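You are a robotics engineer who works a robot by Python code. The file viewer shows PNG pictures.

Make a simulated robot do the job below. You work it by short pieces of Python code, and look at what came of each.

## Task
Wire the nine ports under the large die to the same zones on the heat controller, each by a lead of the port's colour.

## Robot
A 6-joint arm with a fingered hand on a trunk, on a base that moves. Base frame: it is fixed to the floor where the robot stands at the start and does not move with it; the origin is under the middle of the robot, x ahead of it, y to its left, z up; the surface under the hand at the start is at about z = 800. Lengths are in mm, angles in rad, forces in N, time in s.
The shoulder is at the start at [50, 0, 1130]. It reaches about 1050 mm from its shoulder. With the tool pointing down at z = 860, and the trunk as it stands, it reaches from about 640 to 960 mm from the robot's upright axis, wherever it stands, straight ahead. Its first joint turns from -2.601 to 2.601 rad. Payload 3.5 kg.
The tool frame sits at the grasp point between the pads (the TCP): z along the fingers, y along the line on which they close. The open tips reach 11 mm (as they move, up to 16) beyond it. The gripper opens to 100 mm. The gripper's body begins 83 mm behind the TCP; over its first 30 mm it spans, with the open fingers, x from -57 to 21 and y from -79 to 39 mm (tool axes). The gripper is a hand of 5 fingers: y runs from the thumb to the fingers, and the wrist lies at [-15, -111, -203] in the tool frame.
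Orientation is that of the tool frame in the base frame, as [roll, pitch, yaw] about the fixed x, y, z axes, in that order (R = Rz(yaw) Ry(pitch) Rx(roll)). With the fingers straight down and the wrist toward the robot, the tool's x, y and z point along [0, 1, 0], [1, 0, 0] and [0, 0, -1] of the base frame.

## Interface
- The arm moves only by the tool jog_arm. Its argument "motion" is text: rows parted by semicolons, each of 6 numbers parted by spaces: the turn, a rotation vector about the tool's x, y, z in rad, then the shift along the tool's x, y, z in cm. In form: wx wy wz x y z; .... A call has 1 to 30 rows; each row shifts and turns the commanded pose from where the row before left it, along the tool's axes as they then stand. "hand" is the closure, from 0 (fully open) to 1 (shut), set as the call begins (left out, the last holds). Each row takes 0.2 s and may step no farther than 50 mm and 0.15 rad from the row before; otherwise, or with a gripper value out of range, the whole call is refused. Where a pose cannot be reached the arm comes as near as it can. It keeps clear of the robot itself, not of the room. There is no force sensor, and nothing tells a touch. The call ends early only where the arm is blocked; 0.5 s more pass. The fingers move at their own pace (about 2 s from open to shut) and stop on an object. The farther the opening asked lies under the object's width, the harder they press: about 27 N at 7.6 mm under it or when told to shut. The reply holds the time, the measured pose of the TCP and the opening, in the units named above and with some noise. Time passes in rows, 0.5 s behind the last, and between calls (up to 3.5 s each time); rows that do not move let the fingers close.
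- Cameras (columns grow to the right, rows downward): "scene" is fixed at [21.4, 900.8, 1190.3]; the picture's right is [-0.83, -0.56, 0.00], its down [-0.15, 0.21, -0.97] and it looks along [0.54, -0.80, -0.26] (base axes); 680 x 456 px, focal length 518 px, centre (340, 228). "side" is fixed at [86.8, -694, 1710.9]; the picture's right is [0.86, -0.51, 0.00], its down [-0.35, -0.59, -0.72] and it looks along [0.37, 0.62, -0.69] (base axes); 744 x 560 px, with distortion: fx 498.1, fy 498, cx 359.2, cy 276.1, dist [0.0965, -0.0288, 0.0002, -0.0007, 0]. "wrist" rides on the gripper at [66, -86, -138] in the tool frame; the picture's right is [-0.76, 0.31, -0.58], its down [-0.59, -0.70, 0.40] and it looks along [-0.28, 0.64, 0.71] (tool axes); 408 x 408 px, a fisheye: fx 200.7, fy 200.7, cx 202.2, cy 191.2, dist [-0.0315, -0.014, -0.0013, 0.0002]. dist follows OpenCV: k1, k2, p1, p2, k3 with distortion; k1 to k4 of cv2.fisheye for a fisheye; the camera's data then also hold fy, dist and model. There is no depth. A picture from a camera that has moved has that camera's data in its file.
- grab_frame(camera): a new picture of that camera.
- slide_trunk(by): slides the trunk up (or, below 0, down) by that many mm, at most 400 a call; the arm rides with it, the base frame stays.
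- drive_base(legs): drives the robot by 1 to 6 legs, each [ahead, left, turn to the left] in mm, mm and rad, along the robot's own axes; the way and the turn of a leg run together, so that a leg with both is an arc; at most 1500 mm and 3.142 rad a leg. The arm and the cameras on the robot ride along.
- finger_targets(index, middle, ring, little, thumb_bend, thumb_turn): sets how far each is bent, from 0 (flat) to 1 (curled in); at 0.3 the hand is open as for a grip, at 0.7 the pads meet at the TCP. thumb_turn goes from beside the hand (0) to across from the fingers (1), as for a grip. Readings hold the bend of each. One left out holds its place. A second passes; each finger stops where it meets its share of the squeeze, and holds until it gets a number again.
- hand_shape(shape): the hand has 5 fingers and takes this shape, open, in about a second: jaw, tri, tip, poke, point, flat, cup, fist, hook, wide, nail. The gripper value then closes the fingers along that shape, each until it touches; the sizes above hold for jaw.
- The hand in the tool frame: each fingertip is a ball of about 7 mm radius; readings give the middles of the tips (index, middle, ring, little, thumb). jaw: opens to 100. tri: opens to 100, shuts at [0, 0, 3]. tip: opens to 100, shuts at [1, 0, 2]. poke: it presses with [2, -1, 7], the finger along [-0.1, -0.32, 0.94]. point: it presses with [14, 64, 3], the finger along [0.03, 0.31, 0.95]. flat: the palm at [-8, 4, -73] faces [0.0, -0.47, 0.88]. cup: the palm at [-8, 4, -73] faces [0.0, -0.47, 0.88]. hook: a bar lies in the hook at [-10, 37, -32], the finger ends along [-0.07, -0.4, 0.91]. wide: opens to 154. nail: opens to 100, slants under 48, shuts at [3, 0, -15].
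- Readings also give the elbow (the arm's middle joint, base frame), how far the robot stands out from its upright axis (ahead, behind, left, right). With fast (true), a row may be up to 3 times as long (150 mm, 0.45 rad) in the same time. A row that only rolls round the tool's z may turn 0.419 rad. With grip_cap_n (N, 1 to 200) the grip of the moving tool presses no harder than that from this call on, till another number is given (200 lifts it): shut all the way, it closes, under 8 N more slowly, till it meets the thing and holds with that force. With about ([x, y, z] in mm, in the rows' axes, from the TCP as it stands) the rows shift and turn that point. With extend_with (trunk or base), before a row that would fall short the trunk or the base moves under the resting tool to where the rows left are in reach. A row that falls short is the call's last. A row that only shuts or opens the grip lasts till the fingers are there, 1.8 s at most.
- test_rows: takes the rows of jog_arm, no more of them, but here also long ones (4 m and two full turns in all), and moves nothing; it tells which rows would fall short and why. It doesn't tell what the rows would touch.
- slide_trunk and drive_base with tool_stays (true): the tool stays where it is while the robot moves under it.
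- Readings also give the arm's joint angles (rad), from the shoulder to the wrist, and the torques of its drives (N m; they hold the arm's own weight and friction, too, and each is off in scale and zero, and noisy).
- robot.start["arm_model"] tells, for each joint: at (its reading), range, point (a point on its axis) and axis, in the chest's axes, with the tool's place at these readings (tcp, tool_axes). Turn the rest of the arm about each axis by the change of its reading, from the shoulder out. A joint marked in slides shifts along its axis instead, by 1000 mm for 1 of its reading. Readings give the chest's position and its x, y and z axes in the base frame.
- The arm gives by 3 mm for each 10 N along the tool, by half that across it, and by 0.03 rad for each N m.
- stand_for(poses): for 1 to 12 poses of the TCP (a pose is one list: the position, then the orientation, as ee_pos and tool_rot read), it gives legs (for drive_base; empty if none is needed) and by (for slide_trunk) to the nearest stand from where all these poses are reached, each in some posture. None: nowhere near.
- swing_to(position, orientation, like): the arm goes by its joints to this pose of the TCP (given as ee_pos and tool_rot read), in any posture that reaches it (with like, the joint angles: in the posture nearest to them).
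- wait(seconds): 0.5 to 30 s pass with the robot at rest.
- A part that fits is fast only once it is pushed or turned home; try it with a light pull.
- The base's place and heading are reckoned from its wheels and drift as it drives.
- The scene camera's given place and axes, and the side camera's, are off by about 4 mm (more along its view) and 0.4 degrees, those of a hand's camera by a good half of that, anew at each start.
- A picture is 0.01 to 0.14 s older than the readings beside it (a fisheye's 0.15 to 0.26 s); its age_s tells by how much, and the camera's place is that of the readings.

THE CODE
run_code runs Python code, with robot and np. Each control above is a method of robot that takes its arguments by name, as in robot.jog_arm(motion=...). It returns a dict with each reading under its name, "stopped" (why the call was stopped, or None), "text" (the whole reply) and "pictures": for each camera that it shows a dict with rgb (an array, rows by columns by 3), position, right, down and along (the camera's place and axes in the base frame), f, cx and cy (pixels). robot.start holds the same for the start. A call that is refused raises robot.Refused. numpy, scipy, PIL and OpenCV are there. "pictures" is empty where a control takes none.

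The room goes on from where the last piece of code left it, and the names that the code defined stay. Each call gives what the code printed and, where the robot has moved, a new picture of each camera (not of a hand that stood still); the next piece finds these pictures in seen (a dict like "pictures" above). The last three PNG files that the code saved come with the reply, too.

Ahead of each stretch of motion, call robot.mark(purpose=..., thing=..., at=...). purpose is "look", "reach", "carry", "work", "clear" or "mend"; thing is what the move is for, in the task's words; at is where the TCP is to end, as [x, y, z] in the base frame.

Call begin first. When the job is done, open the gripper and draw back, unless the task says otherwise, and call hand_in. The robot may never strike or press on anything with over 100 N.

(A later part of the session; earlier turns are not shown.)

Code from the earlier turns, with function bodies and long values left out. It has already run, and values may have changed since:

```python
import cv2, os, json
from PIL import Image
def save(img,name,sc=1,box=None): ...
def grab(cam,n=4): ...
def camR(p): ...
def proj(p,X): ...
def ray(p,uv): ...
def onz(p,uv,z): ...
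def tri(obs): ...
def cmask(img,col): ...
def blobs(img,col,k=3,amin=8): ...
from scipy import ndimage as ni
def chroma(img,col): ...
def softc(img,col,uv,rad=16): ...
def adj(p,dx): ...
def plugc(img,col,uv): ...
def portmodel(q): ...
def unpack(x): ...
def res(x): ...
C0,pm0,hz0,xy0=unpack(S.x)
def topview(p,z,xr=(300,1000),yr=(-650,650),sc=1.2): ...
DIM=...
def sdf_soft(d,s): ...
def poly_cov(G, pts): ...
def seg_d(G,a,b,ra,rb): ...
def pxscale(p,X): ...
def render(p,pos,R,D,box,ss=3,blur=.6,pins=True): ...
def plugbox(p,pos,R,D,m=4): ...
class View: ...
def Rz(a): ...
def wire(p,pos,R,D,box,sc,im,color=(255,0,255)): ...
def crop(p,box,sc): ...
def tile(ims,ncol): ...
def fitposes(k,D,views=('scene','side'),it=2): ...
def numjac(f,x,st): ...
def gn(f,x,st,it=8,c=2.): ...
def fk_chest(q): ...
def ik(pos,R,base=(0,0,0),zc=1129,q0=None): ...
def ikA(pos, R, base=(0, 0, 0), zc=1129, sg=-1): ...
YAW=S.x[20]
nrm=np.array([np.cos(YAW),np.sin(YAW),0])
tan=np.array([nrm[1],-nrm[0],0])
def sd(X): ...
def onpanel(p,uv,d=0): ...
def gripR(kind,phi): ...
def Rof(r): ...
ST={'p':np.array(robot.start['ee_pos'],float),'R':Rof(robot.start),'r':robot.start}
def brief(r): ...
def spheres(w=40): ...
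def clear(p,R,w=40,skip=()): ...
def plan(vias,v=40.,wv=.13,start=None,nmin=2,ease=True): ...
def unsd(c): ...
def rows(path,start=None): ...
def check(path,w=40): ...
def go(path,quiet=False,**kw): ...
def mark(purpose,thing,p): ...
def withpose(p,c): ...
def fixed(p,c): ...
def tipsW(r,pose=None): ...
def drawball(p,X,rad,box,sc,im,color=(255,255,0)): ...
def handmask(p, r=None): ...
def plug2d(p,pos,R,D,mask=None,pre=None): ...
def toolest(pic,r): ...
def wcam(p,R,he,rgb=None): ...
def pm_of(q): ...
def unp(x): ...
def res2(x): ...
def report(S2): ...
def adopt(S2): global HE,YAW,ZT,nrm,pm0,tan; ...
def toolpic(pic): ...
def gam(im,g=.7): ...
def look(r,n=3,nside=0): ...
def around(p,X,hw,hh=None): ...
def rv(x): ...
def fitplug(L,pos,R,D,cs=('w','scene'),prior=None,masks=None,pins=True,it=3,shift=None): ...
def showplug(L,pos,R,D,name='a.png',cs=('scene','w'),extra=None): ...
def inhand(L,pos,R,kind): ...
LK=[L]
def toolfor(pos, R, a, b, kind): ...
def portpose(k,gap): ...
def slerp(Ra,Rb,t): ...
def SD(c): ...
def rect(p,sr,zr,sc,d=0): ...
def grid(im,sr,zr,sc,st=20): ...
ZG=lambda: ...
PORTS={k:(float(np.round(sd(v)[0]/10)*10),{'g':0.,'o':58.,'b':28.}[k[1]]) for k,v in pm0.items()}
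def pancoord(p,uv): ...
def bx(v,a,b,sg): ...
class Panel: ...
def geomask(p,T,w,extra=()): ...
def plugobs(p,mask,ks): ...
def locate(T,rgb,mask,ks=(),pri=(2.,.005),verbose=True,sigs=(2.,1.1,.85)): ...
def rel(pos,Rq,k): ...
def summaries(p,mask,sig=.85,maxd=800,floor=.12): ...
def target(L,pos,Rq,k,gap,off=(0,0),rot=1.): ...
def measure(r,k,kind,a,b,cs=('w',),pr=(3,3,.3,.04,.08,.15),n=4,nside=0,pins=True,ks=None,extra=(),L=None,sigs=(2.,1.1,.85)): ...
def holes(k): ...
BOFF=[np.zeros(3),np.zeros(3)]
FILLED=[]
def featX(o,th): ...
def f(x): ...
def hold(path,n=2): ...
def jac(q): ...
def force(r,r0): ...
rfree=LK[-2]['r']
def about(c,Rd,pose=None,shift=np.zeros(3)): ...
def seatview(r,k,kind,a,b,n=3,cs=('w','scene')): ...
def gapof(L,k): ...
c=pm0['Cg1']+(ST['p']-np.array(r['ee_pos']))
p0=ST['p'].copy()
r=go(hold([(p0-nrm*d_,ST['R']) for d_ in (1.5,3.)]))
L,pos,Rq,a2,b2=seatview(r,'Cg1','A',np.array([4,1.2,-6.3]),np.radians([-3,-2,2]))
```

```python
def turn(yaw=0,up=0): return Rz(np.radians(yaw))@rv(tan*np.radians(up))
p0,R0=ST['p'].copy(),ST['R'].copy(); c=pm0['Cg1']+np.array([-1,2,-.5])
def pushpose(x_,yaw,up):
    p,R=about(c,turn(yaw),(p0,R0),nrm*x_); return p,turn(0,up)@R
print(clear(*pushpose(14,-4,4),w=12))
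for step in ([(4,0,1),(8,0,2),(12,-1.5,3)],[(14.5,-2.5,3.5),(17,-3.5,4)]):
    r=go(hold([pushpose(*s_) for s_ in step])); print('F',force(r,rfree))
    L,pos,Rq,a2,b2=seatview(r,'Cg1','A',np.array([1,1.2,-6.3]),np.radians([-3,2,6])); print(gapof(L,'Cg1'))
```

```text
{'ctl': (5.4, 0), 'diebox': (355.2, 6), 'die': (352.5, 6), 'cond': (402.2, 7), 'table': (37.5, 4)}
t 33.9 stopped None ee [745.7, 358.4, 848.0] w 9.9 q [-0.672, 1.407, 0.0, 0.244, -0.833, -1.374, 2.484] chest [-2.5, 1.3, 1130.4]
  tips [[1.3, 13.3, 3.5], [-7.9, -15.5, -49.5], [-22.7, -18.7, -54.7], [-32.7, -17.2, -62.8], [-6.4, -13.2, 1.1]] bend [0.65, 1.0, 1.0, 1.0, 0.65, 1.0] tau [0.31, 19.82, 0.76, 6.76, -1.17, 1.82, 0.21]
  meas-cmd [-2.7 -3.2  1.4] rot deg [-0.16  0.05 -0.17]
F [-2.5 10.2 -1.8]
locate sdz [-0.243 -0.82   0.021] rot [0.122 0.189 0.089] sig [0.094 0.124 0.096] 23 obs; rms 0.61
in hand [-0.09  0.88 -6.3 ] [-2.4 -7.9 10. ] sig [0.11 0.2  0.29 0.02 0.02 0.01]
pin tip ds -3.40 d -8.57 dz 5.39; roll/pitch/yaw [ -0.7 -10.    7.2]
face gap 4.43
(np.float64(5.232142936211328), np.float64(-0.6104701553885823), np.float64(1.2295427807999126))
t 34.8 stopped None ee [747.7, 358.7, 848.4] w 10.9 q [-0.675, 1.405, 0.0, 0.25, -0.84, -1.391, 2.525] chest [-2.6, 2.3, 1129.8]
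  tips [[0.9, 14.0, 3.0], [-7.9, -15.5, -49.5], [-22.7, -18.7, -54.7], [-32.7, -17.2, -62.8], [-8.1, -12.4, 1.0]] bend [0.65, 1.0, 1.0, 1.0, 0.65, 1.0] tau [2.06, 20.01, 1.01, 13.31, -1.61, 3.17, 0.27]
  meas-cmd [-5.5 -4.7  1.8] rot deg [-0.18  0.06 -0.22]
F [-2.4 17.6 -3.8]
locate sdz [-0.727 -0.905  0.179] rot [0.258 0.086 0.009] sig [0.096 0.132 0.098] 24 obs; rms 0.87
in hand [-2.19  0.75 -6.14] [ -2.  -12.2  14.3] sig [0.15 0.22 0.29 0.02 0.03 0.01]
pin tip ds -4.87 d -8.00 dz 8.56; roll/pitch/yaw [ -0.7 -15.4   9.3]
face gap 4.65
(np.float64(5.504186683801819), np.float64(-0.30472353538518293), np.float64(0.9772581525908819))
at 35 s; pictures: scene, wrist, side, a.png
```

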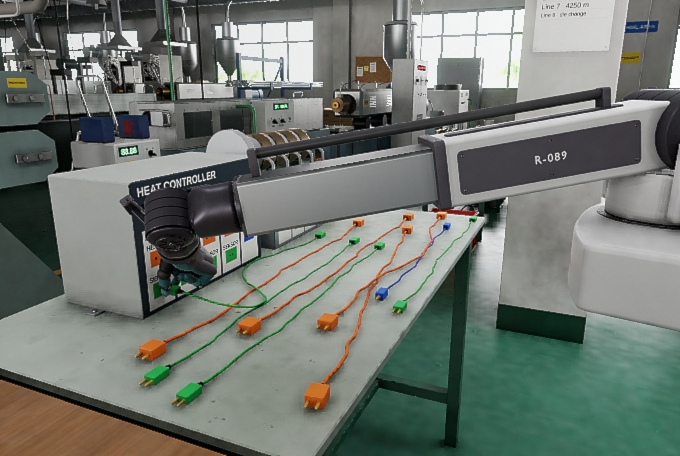

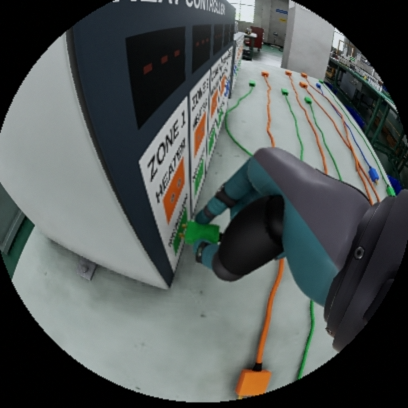

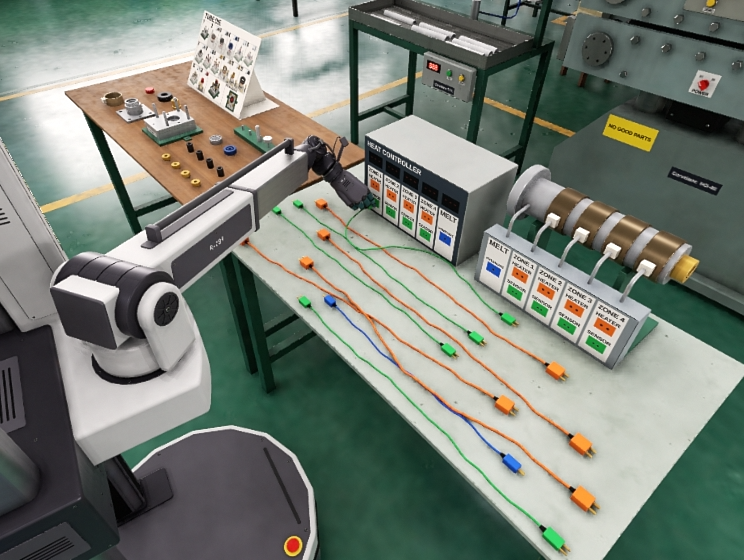

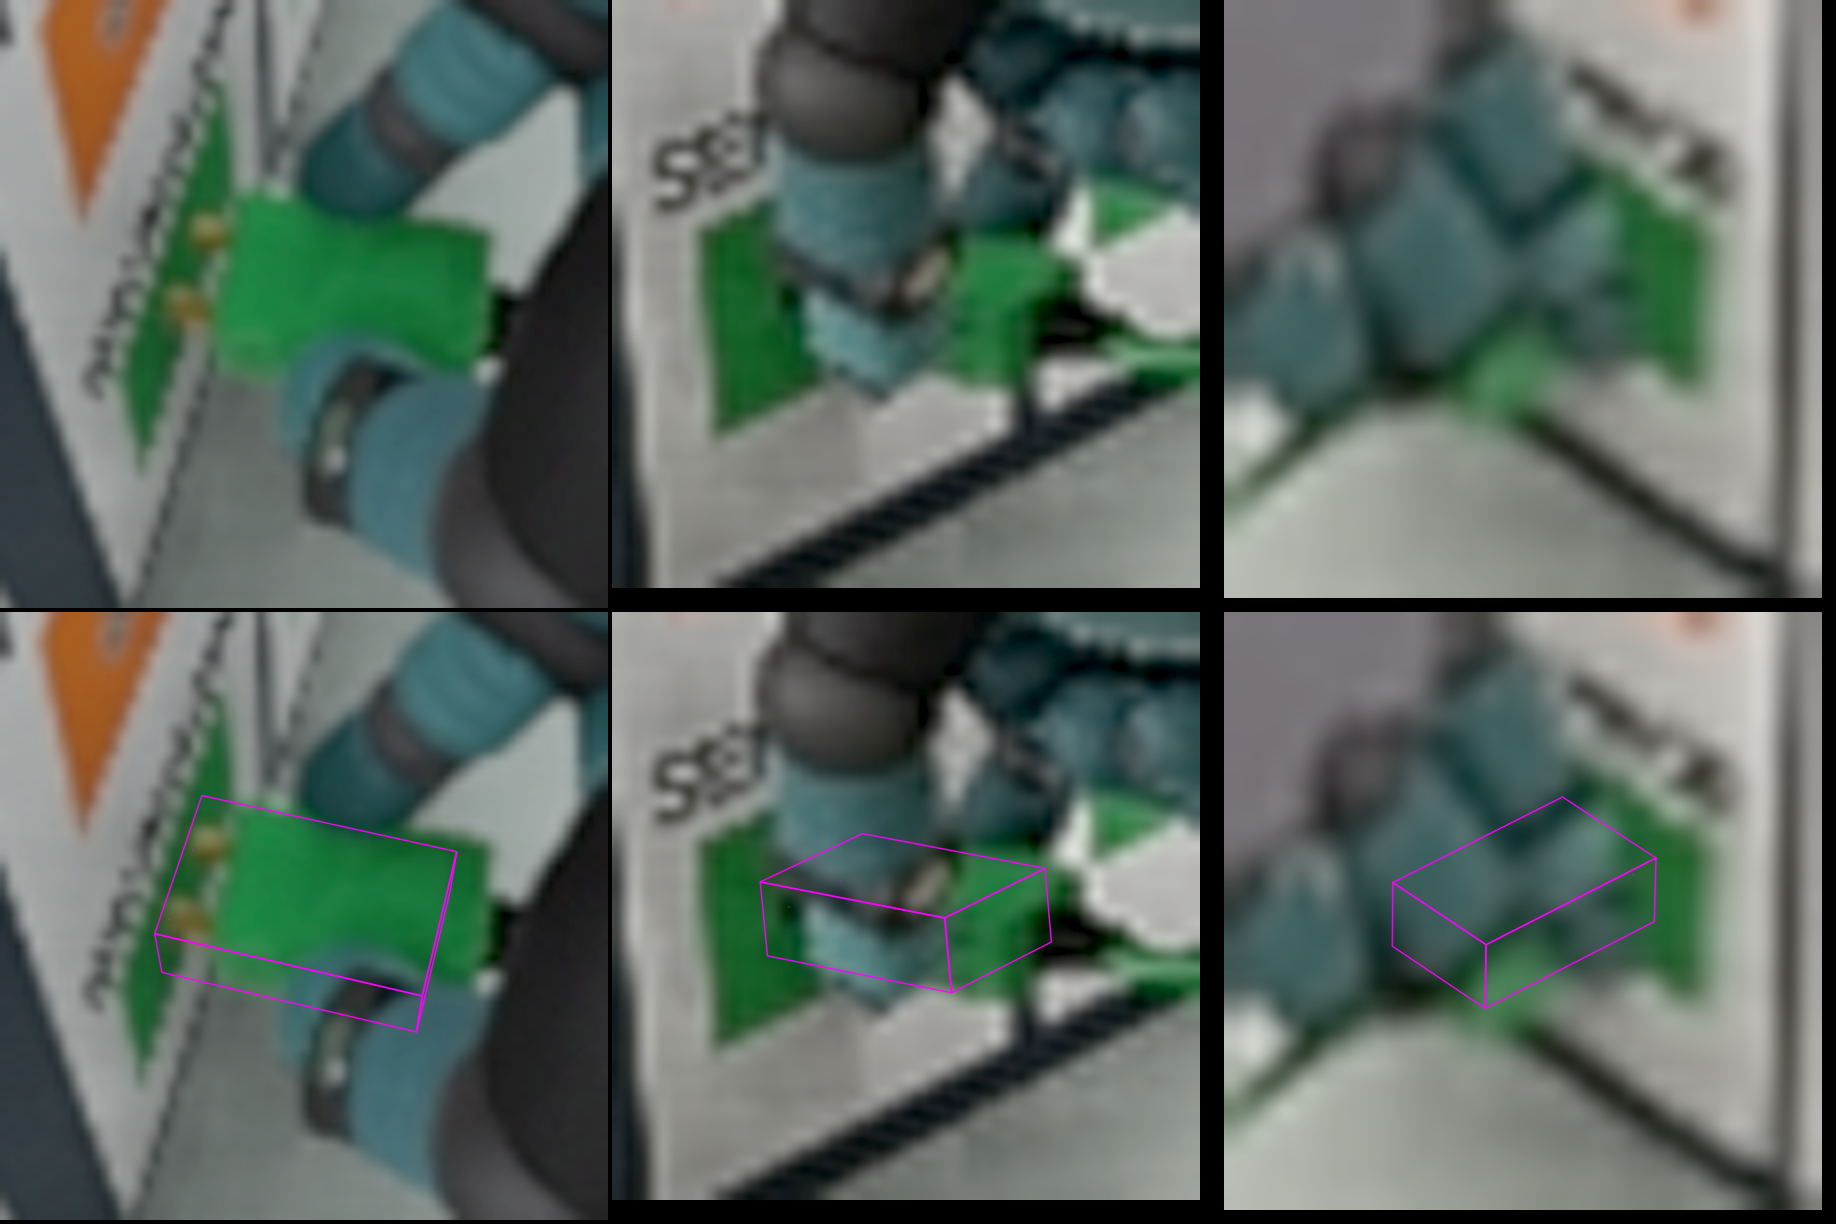

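```python
COFF=np.array([1.4,-1.75,.4])
def cmdpose(p,R): return (np.asarray(p)-COFF,R)
RA=lambda ph=32:Rz(YAW)@gripR('A',np.radians(ph))
mark('mend','left plug of the first green lead: grip again to press it home',SD([1.3,27.5,ZG()+3]))
r=go([pushpose(12,-2.5,3.5),pushpose(8.5,-2,3)]); print('F',force(r,rfree))
tg=cmdpose(SD([1.3,27.,ZG()+3]),RA(34))
r=go(hold([(ST['p'],ST['R'])]*2+plan([tg],v=5),1),hand=.73); print('F',force(r,rfree))
L,pos,Rq,a2,b2=seatview(r,'Cg1','A',np.array([7,1.3,-3]),np.radians([0,2,0])); print(gapof(L,'Cg1'),L['T'][0]-ST['p'])
```

```text
t 35.6 stopped None ee [744.6, 358.4, 848.2] w 10.9 q [-0.675, 1.407, 0.0, 0.244, -0.834, -1.377, 2.498] chest [-0.9, 1.5, 1130.3]
  tips [[2.1, 13.4, 3.5], [-7.9, -15.5, -49.5], [-22.7, -18.7, -54.7], [-32.7, -17.2, -62.8], [-4.2, -13.4, 1.3]] bend [0.65, 1.0, 1.0, 1.0, 0.65, 1.0] tau [-0.51, 18.16, 0.79, 1.2, -0.54, 0.75, 0.13]
  meas-cmd [-0.3 -2.8  1.6] rot deg [-0.11 -0.24 -0.16]
F [-1.9  4.1 -2.1]
t 38.0 stopped None ee [739.1, 354.8, 844.2] w 25.9 q [-0.681, 1.393, 0.0, 0.234, -0.864, -1.356, 2.464] chest [-0.6, 1.8, 1130.3]
  tips [[0.4, 21.2, 3.8], [-9.7, -11.4, -32.1], [-23.6, -17.0, -39.4], [-33.1, -16.5, -48.8], [0.3, -22.1, 2.8]] bend [0.57, 0.91, 0.93, 0.96, 0.59, 1.0] tau [-0.44, 18.34, 0.95, -4.36, -0.95, -0.22, 0.26]
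  meas-cmd [ 1.8 -4.3  0.4] rot deg [-0.11 -0.11 -0.31]
F [-0.1 -0.7  0.6]
locate sdz [-2.563 -0.927  0.783] rot [0.353 0.199 0.068] sig [0.102 0.12  0.09 ] 25 obs; rms 0.87
in hand [ 6.02  0.93 -3.06] [1.2 0.3 5.4] sig [0.11 0.17 0.27 0.   0.01 0.  ]
pin tip ds -2.17 d -8.02 dz 1.75; roll/pitch/yaw [ 1.4 -1.7  5.2]
face gap 5.22
(np.float64(4.97722739295865), np.float64(-0.9437272055978873), np.float64(5.192990148005811)) [ 2.303 -1.576  1.16 ]
at 38 s; pictures: scene, wrist, side, a.png
```

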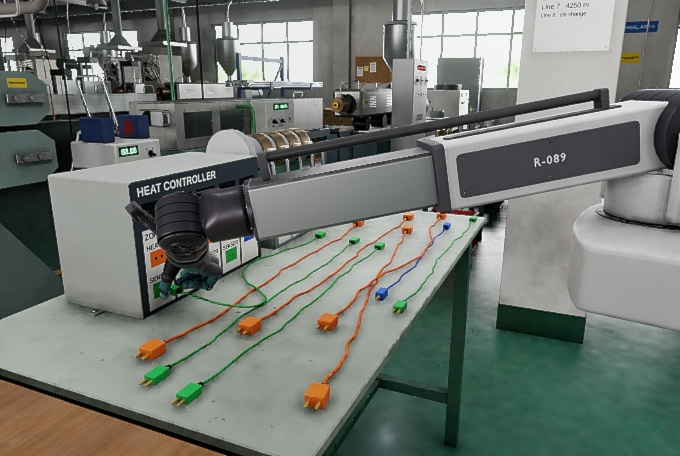

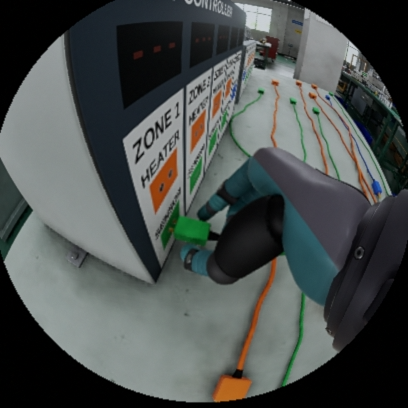

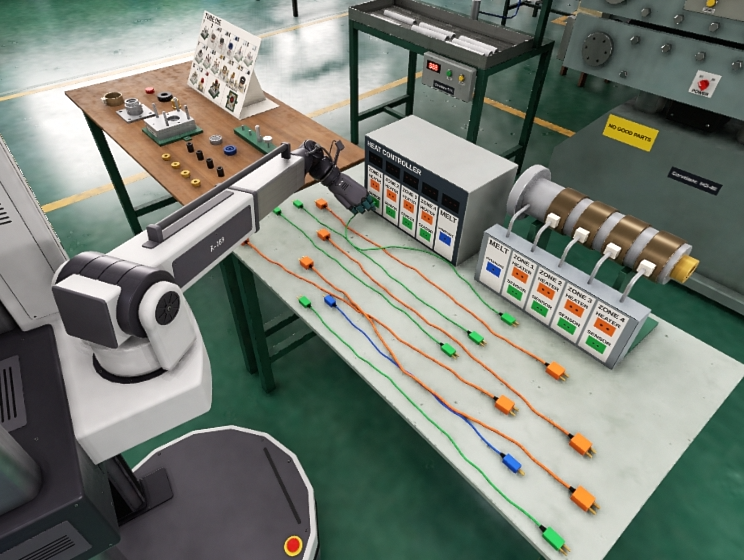

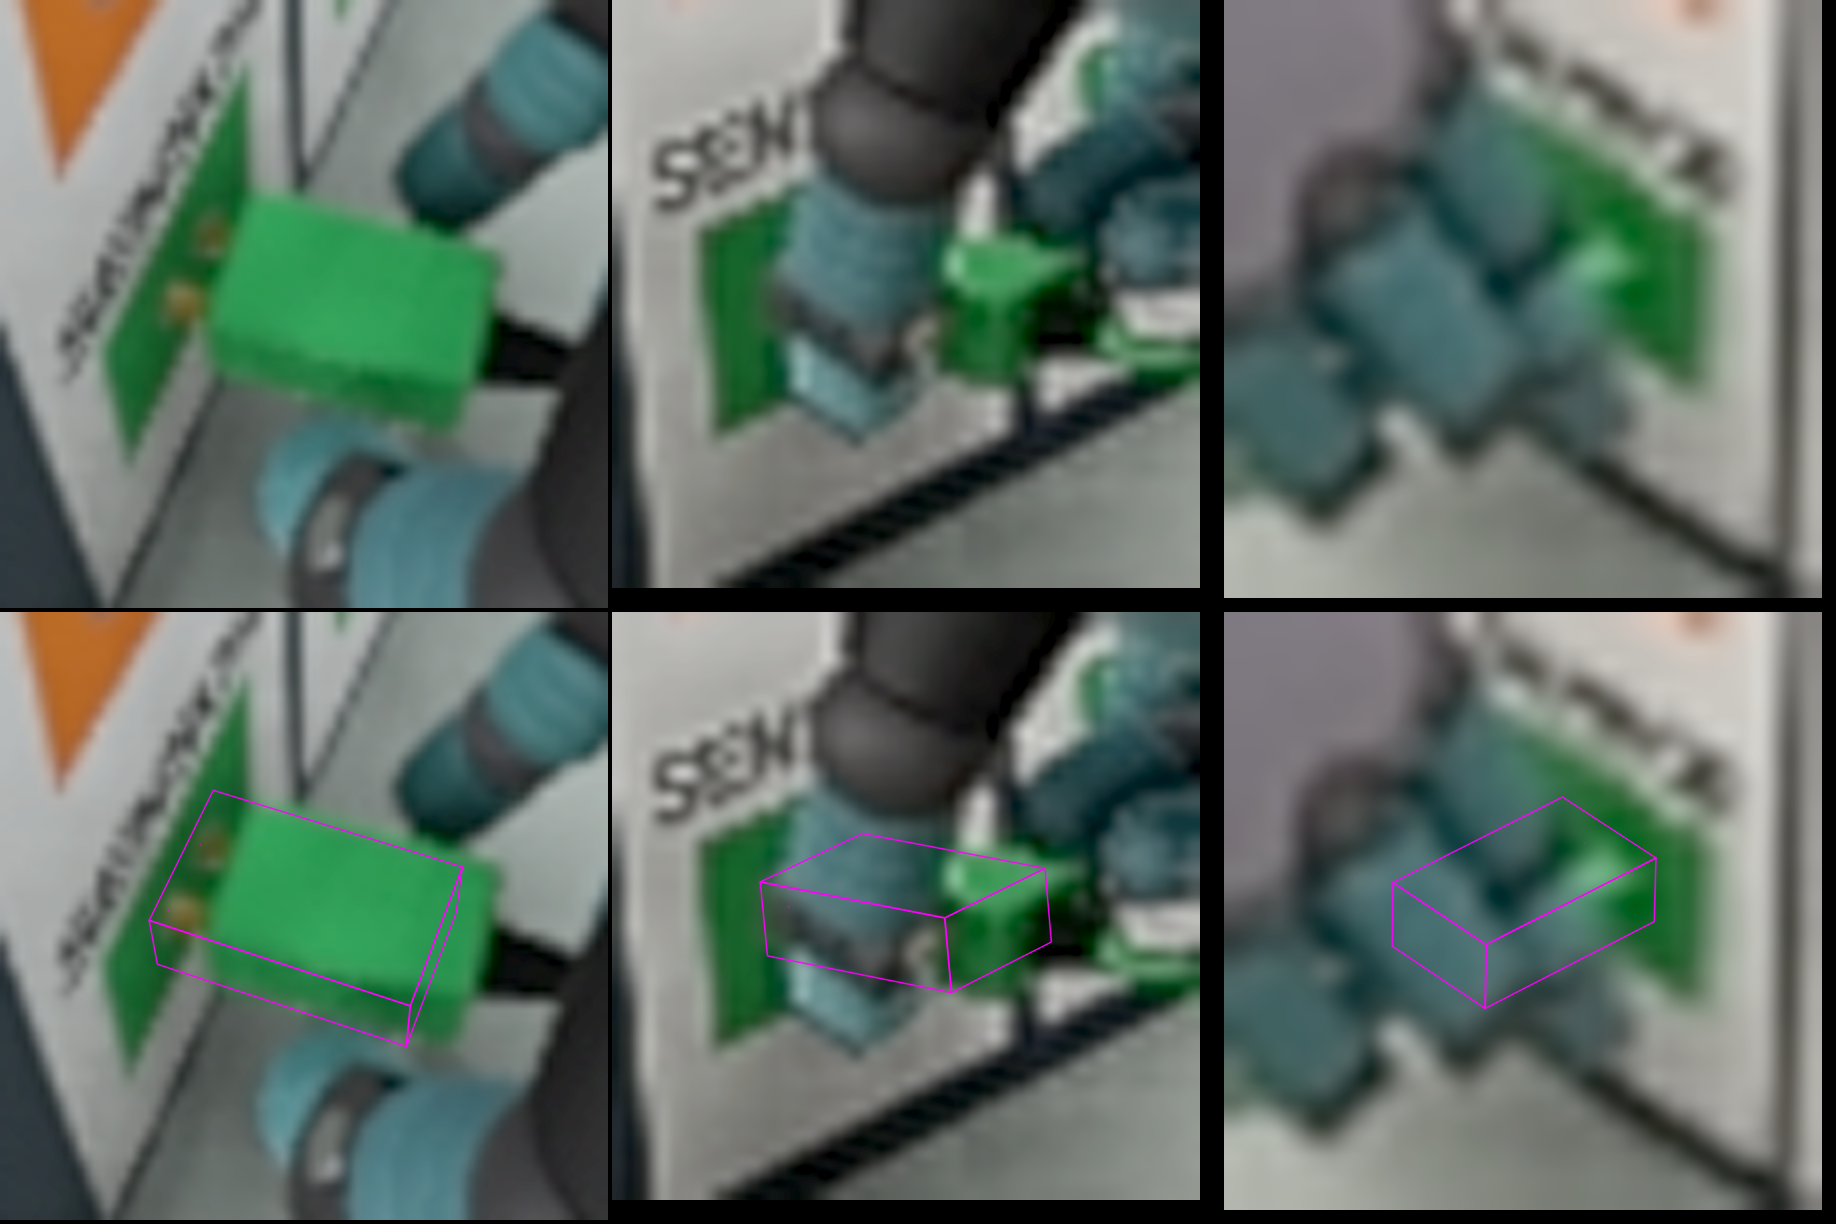

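```python
def render(p,pos,R,D,box,ss=3,blur=.6,pins=True):
    x0,y0,x1,y1=box
    G=np.stack(np.meshgrid(x0+(np.arange((x1-x0)*ss)+.5)/ss,y0+(np.arange((y1-y0)*ss)+.5)/ss),-1)
    h=np.array([D['L'],D['W'],D['H']])/2; cl=R.T@(p['position']-pos); s=1/ss
    W=lambda v:pos+np.asarray(v,float)@R.T
    k=pxscale(p,pos); faces=[]
    for ax in range(3):
        sg=np.sign(cl[ax]); o=[a for a in range(3) if a!=ax]; V=np.zeros((4,3)); V[:,ax]=sg*h[ax]
        V[:,o[0]]=np.array([1,1,-1,-1])*h[o[0]]; V[:,o[1]]=np.array([1,-1,-1,1])*h[o[1]]
        faces.append(sdf_soft(poly_cov(G,proj(p,W(V))),s)*np.clip((abs(cl[ax])-h[ax])/3,0,1))
    V=np.array([[a_,b_,c_] for a_ in(-1,1) for b_ in(-1,1) for c_ in(-1,1)])*h; q=proj(p,W(V)); hull=q[cv2.convexHull(q.astype(np.float32),returnPoints=False).ravel()]
    body=sdf_soft(poly_cov(G,hull),s); tot=sum(faces)+1e-4; faces=[(f+(1e-4 if i==2 else 0))/tot*body for i,f in enumerate(faces)]
    pin=np.zeros_like(body)
    if pins:
      for y in ([-D['sp']/2,D['sp']/2] if D['sp'] else [0]):
        root=W([h[0],y,0]); free=((pm0['Cg1']-root)@nrm)/(R[:,0]@nrm) if R[:,0]@nrm>.8 else 99
        q=proj(p,W([[h[0],y,0],[h[0]+D['pl']-D['pr']*1.5,y,0],[h[0]+D['pl']-D['pr']*.5,y,0],[h[0]+max(free,.05),y,0]]))
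        d=np.minimum(seg_d(G,q[0],q[1],D['pr']*k,D['pr']*k),seg_d(G,q[1],q[2],D['pr']*k,D['pr']*k*.5))
        if free<D['pl']: e=(q[2]-q[0])/np.linalg.norm(q[2]-q[0]); d=np.maximum(d,(G-q[3])@e-.3*k)
        pin=np.maximum(pin,sdf_soft(d,s))
    q=proj(p,W([[-h[0]+1,0,0],[-h[0]-8,0,0]])); e=(q[1]-q[0])/np.linalg.norm(q[1]-q[0]); boot=sdf_soft(seg_d(G,q[0],q[1],3.8*k,2.7*k),s)
    if cl[0]>h[0]+25: faces=[f*(1-pin) for f in faces]
    else: pin=pin*(1-body)
    if cl[0]<-h[0]-25: boot=sdf_soft(seg_d(G,*proj(p,W([[-h[0]-1,0,0],[-h[0]-7,0,0]])),3.8*k,2.8*k),s); faces=[f*(1-boot) for f in faces]
    else: boot=boot*(1-body)
    Ls=np.stack(faces+[pin,boot],-1).astype(np.float32)
    Ls=cv2.GaussianBlur(Ls,(0,0),blur*ss)
    return Ls.reshape(y1-y0,ss,x1-x0,ss,5).mean((1,3))
class View:
    def __init__(s,p,pos,R,D,mask=None,pins=True,blur=.6,lw=.35):
        s.p=p; s.box=b=plugbox(p,pos,R,D); s.pins=pins; s.blur=blur
        s.img=p['rgb'][b[1]:b[3],b[0]:b[2]].astype(float)
        L=render(p,pos,R,D,b,pins=pins,blur=blur); cov=L[...,:4].sum(-1)
        w=ni.binary_dilation(cov>.3,iterations=3).astype(float)
        q=proj(p,pos+np.array([[-D['L']/2-8,0,0],[-D['L']/2-30,0,0]])@R.T); G=np.stack(np.meshgrid(np.arange(b[0],b[2])+.5,np.arange(b[1],b[3])+.5),-1)
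        k=pxscale(p,pos); w*=~((seg_d(G,q[0],q[1],3*k+1,7*k+1)<0)&(cov<.6))
        if mask is not None: w*=mask[b[1]:b[3],b[0]:b[2]]
        s.w=w; s.sel=w>0; s.cov=cov
        T=np.array([[1,1,1],[1,-1,0],[1,1,-2]],float); T/=np.linalg.norm(T,axis=1)[:,None]
        s.Y=(s.img@T.T)[s.sel]; s.wl=(lw*(.4+.6*(cov>.9)))[s.sel]; s.T=T
        Sx,Z,t=pancoord(p,G); gs=np.hypot(*np.gradient(Sx)); gz=np.hypot(*np.gradient(Z)); bg=[]
        for col in 'gob':
            c=sum(bx(Sx-ps,-20,20,gs*.9)*bx(Z-pz,-14,14,gz*.9) for kk,(ps,pz) in PORTS.items() if kk[1]==col)*(t>0)*(gs<12)
            if c[s.sel].sum()>4: bg.append(c[s.sel])
        s.bg=np.array(bg).T.reshape(s.sel.sum(),-1); s.xy=((G-G[s.sel].mean(0))/(15*k))[s.sel]; s.big=k>.8
    def res(s,pos,R,D,p=None,full=False):
        L=render(p or s.p,pos,R,D,s.box,pins=s.pins,blur=s.blur)[s.sel]; B=1-L.sum(-1,keepdims=True); a=np.c_[L,B]; n=6
        ex=[B*s.bg]+([L[:,2:3]*s.xy,L[:,1:2]*s.xy[:,:1],B*s.xy] if s.big else []); a=np.concatenate([a]+ex,1)
        lam=np.r_[np.full(5,.3),1e-3,np.full(a.shape[1]-6,.3)]; c0=np.zeros((a.shape[1],3)); body=L[:,:3].sum(1); mb=(s.Y*body[:,None]**4).sum(0)/max((body**4).sum(),1e-6); c0[:3]=mb
        c0[3]=s.T@np.array([150,120,60.]); c0[4]=s.T@np.array([20,20,20.])
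        c=np.linalg.solve(a.T@a+np.diag(lam),a.T@s.Y+lam[:,None]*c0); r=a@c-s.Y; r[:,0]*=s.wl
        if full: im=np.zeros_like(s.img); im[s.sel]=np.clip(a@c@s.T,0,255); return im.astype(np.uint8)
        return r.ravel()/8
def handmask(p,r=None):
    H,W=p['rgb'].shape[:2]; yy,xx=np.mgrid[:H,:W]
    m=np.hypot(xx+.5-p['cx'],yy+.5-p['cy'])<207 if p.get('model')=='fisheye' else np.ones((H,W),bool)
    h=cv2.cvtColor(p['rgb'],cv2.COLOR_RGB2HSV).astype(int)
    teal=(h[...,0]>=82)&(h[...,0]<=101)&(h[...,1]>70); teal=ni.binary_opening(teal,np.ones((2,2)))
    dark=ni.binary_opening((h[...,2]<85)&((h[...,1]<110)|(h[...,2]<30)),np.ones((3,3)))
    return m&~ni.binary_dilation(teal,iterations=2)&~ni.binary_dilation(dark,iterations=1)
def inport(L,k,g0=4.,yaw0=0.,cs=('w',),verbose=True):
    """plug whose pins sit in port k: gap, yaw, pitch (turning about the pins)"""
    D=DIM[k[1].upper()]; mk={c:handmask(L[c]) for c in cs}
    def P_(x):
        R=Rz(YAW)@rv([0,x[2],x[1]]); piv=pm0[k]+nrm*(D['pl']-x[0])/2+tan*x[3]; return piv-R[:,0]*((D['pl']-x[0])/2+x[0]+D['L']/2),R
    x=np.array([g0,np.radians(yaw0),0,0])
    for i in range(4):
        Vs=[View(L[c],*P_(x),D,mk[c]) for c in cs]
        x,rr,cov=gn(lambda x:np.concatenate([v.res(*P_(x),D) for v in Vs]+[[x[1]/.1,x[2]/.01,x[3]/.12]]),x,[.15,.008,.008,.1],6)
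    if verbose: print('gap %.2f yaw %.1f pitch %.1f ds %.2f'%(x[0],np.degrees(x[1]),np.degrees(x[2]),x[3]),'rms',np.sqrt(np.mean(rr**2)).round(2))
    return x,P_(x)
ims=[]
for LL in LK[-10:]:
    x,(pos,Rq)=inport(LL,'Cg1',5); bb=around(LL['w'],pos,28); ims.append(wire(LL['w'],pos,Rq,dict(DIM['G'],pl=x[0]),bb,7,gam(crop(LL['w'],bb,7),.7)))
Image.fromarray(tile(ims,5)).save('b.png')
r=go([(ST['p'],ST['R'])],hand=1.); r=go(hold([(ST['p'],ST['R'])],0)); print('F',force(r,rfree))
def seat(r,k,kind,g0=4,yaw0=0,n=2,show=True,name='a.png'):
    L=look(r,n,2 if show else 0); LK.append(L); D=DIM[k[1].upper()]
    Te=(np.array(r['ee_pos'])+BOFF[0],rv(BOFF[1])@Rof(r)); pos=portpose(k,g0)[0]
    ex=[(pos,22)]+[(pm0[j]-nrm*d_,rr_) for j in FILLED for d_,rr_ in((8,19),(24,19),(45,10))]
    mk=geomask(wcam(*Te,HE,L['w']['rgb']),Te,10,ex); Tl,ob=locate(Te,L['w']['rgb'],mk,())
    L['w']=wcam(*Tl,HE,L['w']['rgb']); L['T']=Tl; x,(pos,Rq)=inport(L,k,g0,yaw0); L['plug']=(pos,Rq); L['x']=x
    a2,b2=inhand(L,pos,Rq,kind); print('in hand',a2.round(1),np.degrees(b2).round(1),'true-cmd',(Tl[0]-ST['p']).round(1))
    if show:
        ims=[]
        for c,ov in (('w',0),('w',1),('scene',1),('side',1)):
            hw=int(pxscale(L[c],pos)*30)+3; sc=int(480/2/hw); bb=around(L[c],pos,hw); im=gam(crop(L[c],bb,sc),.65)
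            if ov: wire(L[c],pos,Rq,dict(D,pl=max(x[0],.1)),bb,sc,im)
            ims.append(im)
        Image.fromarray(tile(ims,4)).save(name)
    return L,x
L,x=seat(r,'Cg1','A',5,4)
```

```text
gap 11.06 yaw 2.8 pitch -3.1 ds -0.26 rms 0.52
gap 6.68 yaw 5.1 pitch -3.2 ds -0.39 rms 0.46
gap 4.58 yaw 6.3 pitch -3.0 ds -0.38 rms 0.44
gap 4.53 yaw 4.4 pitch -2.5 ds -0.02 rms 0.43
gap 4.46 yaw 5.3 pitch -2.9 ds -0.31 rms 0.4
gap 4.34 yaw 5.6 pitch -5.2 ds -0.24 rms 0.45
gap 5.19 yaw 2.9 pitch -4.3 ds -0.24 rms 0.48
gap 5.21 yaw 4.4 pitch -2.6 ds -0.19 rms 0.42
gap 4.97 yaw 5.4 pitch -3.8 ds 0.07 rms 0.39
gap 4.69 yaw 6.9 pitch -5.5 ds -0.41 rms 0.44
t 39.1 stopped None ee [738.4, 357.6, 843.7] w 21.1 q [-0.682, 1.395, 0.0, 0.234, -0.864, -1.356, 2.464] chest [-0.6, 2.0, 1130.3]
  tips [[0.5, 14.5, 4.2], [-8.7, -12.3, -35.0], [-24.2, -16.8, -42.2], [-33.2, -17.3, -51.9], [0.0, -12.4, 2.3]] bend [0.65, 0.93, 0.95, 0.98, 0.64, 1.0] tau [1.19, 17.94, 0.68, -5.4, -1.1, -0.55, 0.21]
  meas-cmd [ 1.1 -1.5 -0.1] rot deg [-0.11 -0.11 -0.31]
t 39.8 stopped None ee [739.0, 355.8, 845.2] w 17.7 q [-0.682, 1.395, 0.0, 0.234, -0.864, -1.358, 2.464] chest [-0.6, 2.0, 1130.3]
  tips [[1.2, 14.6, 3.3], [-7.4, -16.2, -44.1], [-22.7, -18.6, -49.9], [-30.7, -18.3, -59.9], [0.0, -12.4, 2.3]] bend [0.65, 0.99, 0.99, 1.0, 0.65, 1.0] tau [1.34, 18.42, 0.89, -4.72, -1.15, -0.48, 0.23]
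  meas-cmd [ 1.7 -3.3  1.4] rot deg [-0.01 -0.09 -0.41]
F [2.  0.  0.6]
locate sdz [-2.079 -0.506 -0.818] rot [0.171 0.144 0.129] sig [0.102 0.119 0.09 ] 17 obs; rms 0.84
gap 5.36 yaw 8.2 pitch 1.2 ds -0.81 rms 0.56
in hand [ 6.4 -1.8 -2.9] [-0.   3.2  8.5] true-cmd [ 1.9 -1.1  0.6]
at 40 s; pictures: scene, wrist, side, b.png, a.png
```

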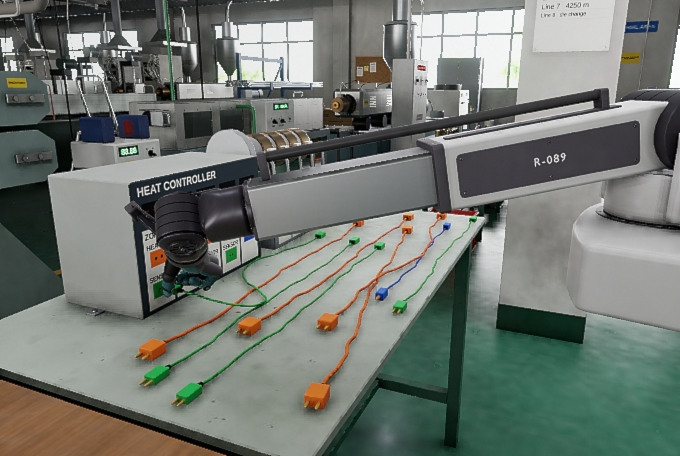

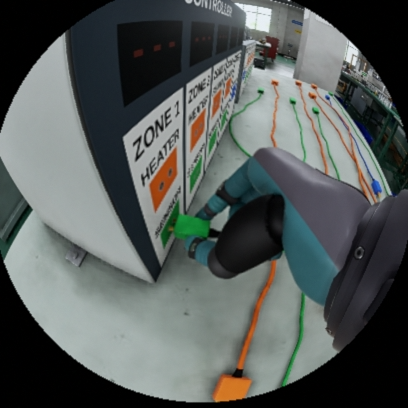

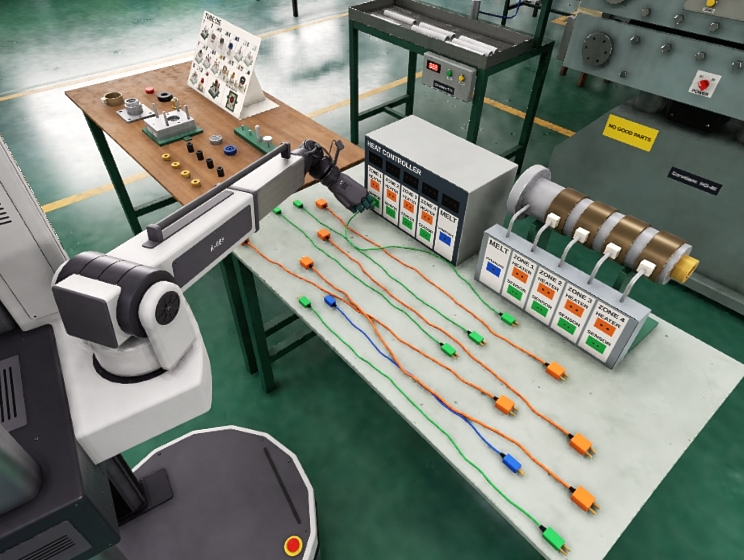

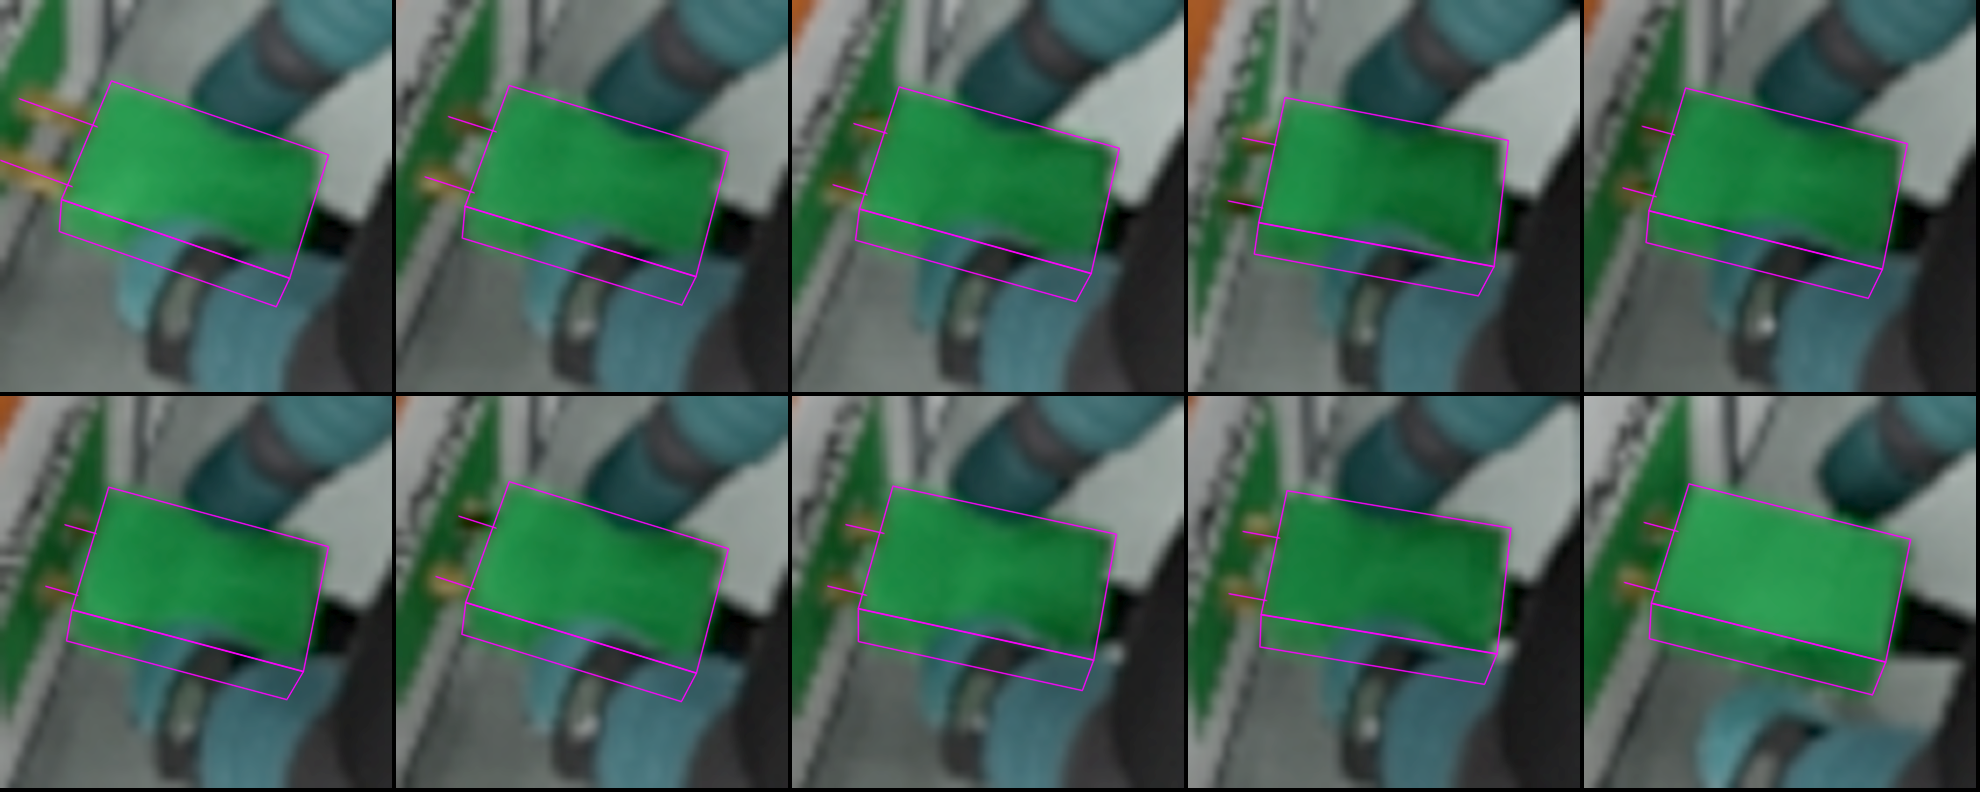

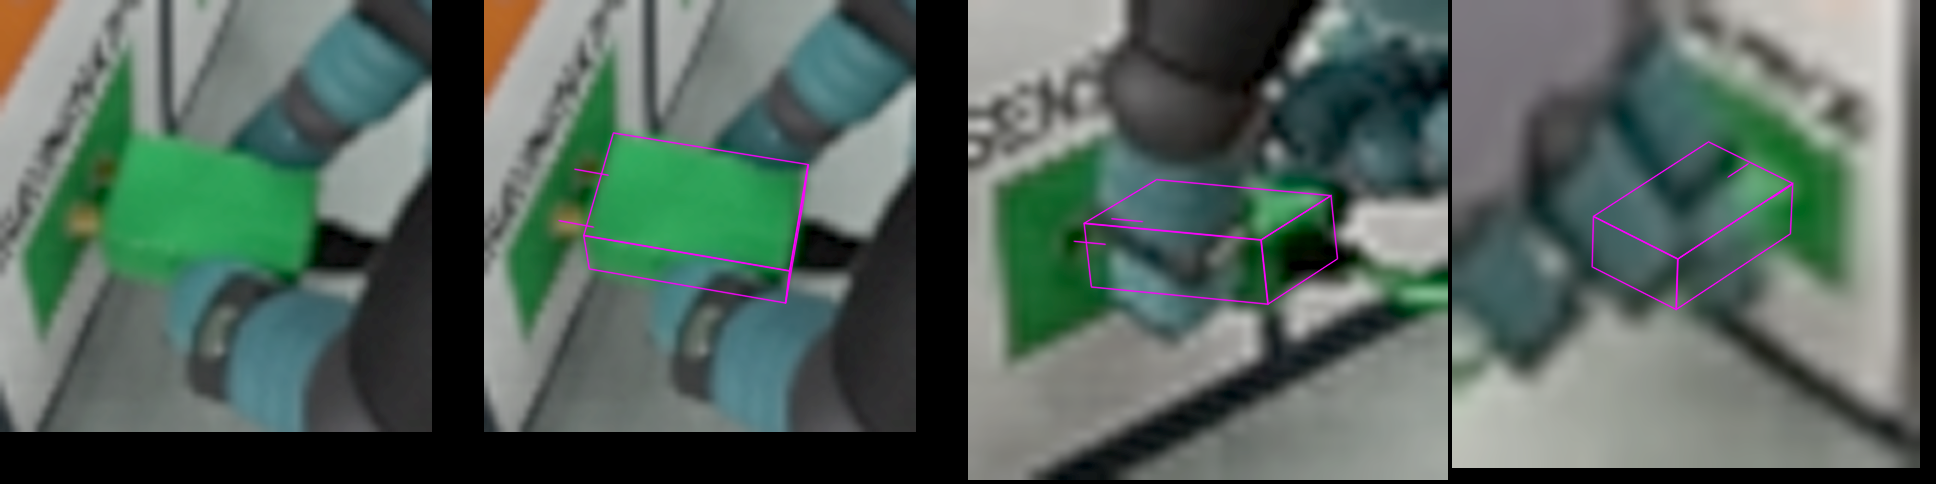

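```python
def inport(L,k,g0=4.,yaw0=0.,cs=('w',),verbose=True,pp=.002):
    D=DIM[k[1].upper()]; mk={c:handmask(L[c]) for c in cs}
    def P_(x):
        R=Rz(YAW)@rv([0,x[2],x[1]]); piv=pm0[k]+nrm*(D['pl']-x[0])/2+tan*x[3]; return piv-R[:,0]*((D['pl']-x[0])/2+x[0]+D['L']/2),R
    x=np.array([g0,np.radians(yaw0),0,0])
    for i in range(4):
        Vs=[View(L[c],*P_(x),D,mk[c]) for c in cs]
        x,rr,cov=gn(lambda x:np.concatenate([v.res(*P_(x),D) for v in Vs]+[[x[1]/.1,x[3]/.12],np.full(100,x[2]/pp/10)]),x,[.15,.008,.008,.1],6)
    if verbose: print('gap %.2f yaw %.1f pitch %.1f ds %.2f'%(x[0],np.degrees(x[1]),np.degrees(x[2]),x[3]),'rms',np.sqrt(np.mean(rr**2)).round(2))
    return x,P_(x)
for LL in LK[-11:]: inport(LL,'Cg1',5)
rfree=LK[-2]['r']
mark('work','left plug of the first green lead, pressed home in controller zone 1 sensor',SD([0,21,ZG()+3]))
p0,R0=ST['p'].copy(),ST['R'].copy(); c=pm0['Cg1']+nrm*4-np.array([1.9,-1.1,.6])
r=go(hold([pushpose(0,-4,0),pushpose(0,-8,0)])); print('F',force(r,rfree)); L,x=seat(r,'Cg1','A',5,0,name='b.png')
r=go(hold([pushpose(2,-8,0),pushpose(4,-8,0),pushpose(6,-8,0)])); print('F',force(r,rfree)); L,x=seat(r,'Cg1','A',3,0)
```

```text
gap 11.34 yaw 1.5 pitch -0.1 ds -0.30 rms 0.52
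gap 6.97 yaw 3.5 pitch -0.1 ds -0.39 rms 0.46
gap 4.86 yaw 5.0 pitch -0.1 ds -0.41 rms 0.43
gap 4.74 yaw 3.3 pitch -0.1 ds -0.06 rms 0.43
gap 4.72 yaw 4.1 pitch -0.1 ds -0.39 rms 0.4
gap 4.82 yaw 3.6 pitch -0.1 ds -0.39 rms 0.44
gap 5.58 yaw 1.1 pitch -0.1 ds -0.33 rms 0.48
gap 5.48 yaw 3.2 pitch -0.1 ds -0.23 rms 0.42
gap 5.33 yaw 3.5 pitch -0.1 ds 0.03 rms 0.38
gap 5.27 yaw 3.8 pitch -0.1 ds -0.42 rms 0.44
gap 5.24 yaw 8.9 pitch -0.1 ds -0.79 rms 0.54
t 40.8 stopped None ee [737.8, 360.7, 844.8] w 17.6 q [-0.696, 1.4, 0.0, 0.257, -0.857, -1.468, 2.555] chest [-0.6, 1.9, 1130.3]
  tips [[1.2, 14.6, 3.3], [-7.7, -15.8, -49.0], [-22.9, -19.6, -55.1], [-31.5, -17.0, -63.7], [-1.0, -10.9, 2.3]] bend [0.64, 1.0, 1.0, 1.0, 0.65, 1.0] tau [0.25, 18.86, 0.94, -4.23, -0.85, -0.48, 0.21]
  meas-cmd [ 1.1 -2.6  1. ] rot deg [-0.21 -0.21  0.3 ]
F [0.7 0.2 0. ]
locate sdz [-1.049 -0.818 -0.349] rot [0.253 0.092 0.016] sig [0.108 0.154 0.102] 15 obs; rms 0.87
gap 5.87 yaw 1.0 pitch -0.0 ds -0.61 rms 0.55
in hand [ 6.  -2.3 -3.5] [0.1 2.1 8.7] true-cmd [ 1.7 -1.4  0.6]
t 42.1 stopped None ee [740.1, 360.6, 844.7] w 17.3 q [-0.693, 1.4, 0.0, 0.26, -0.853, -1.471, 2.55] chest [-1.6, 1.8, 1128.9]
  tips [[-0.4, 16.1, 2.4], [-7.7, -15.8, -49.0], [-22.9, -19.6, -55.1], [-31.5, -17.0, -63.7], [-2.0, -10.9, 1.4]] bend [0.63, 1.0, 1.0, 1.0, 0.65, 1.0] tau [2.02, 21.83, 0.85, 5.38, -2.0, 1.61, 0.45]
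  meas-cmd [-2.5 -3.7  0.9] rot deg [-0.31 -0.05  0.  ]
F [-0.2 11.1  0.5]
locate sdz [-0.803 -1.392  0.557] rot [0.258 0.08  0.064] sig [0.14  0.194 0.123] 13 obs; rms 0.98
gap 4.94 yaw 4.4 pitch -0.0 ds -0.59 rms 0.46
in hand [ 4.3 -3.2 -4.2] [ 0.3  1.9 12.4] true-cmd [-1.3 -2.7  1.4]
at 42 s; pictures: scene, wrist, side, b.png, a.png
```

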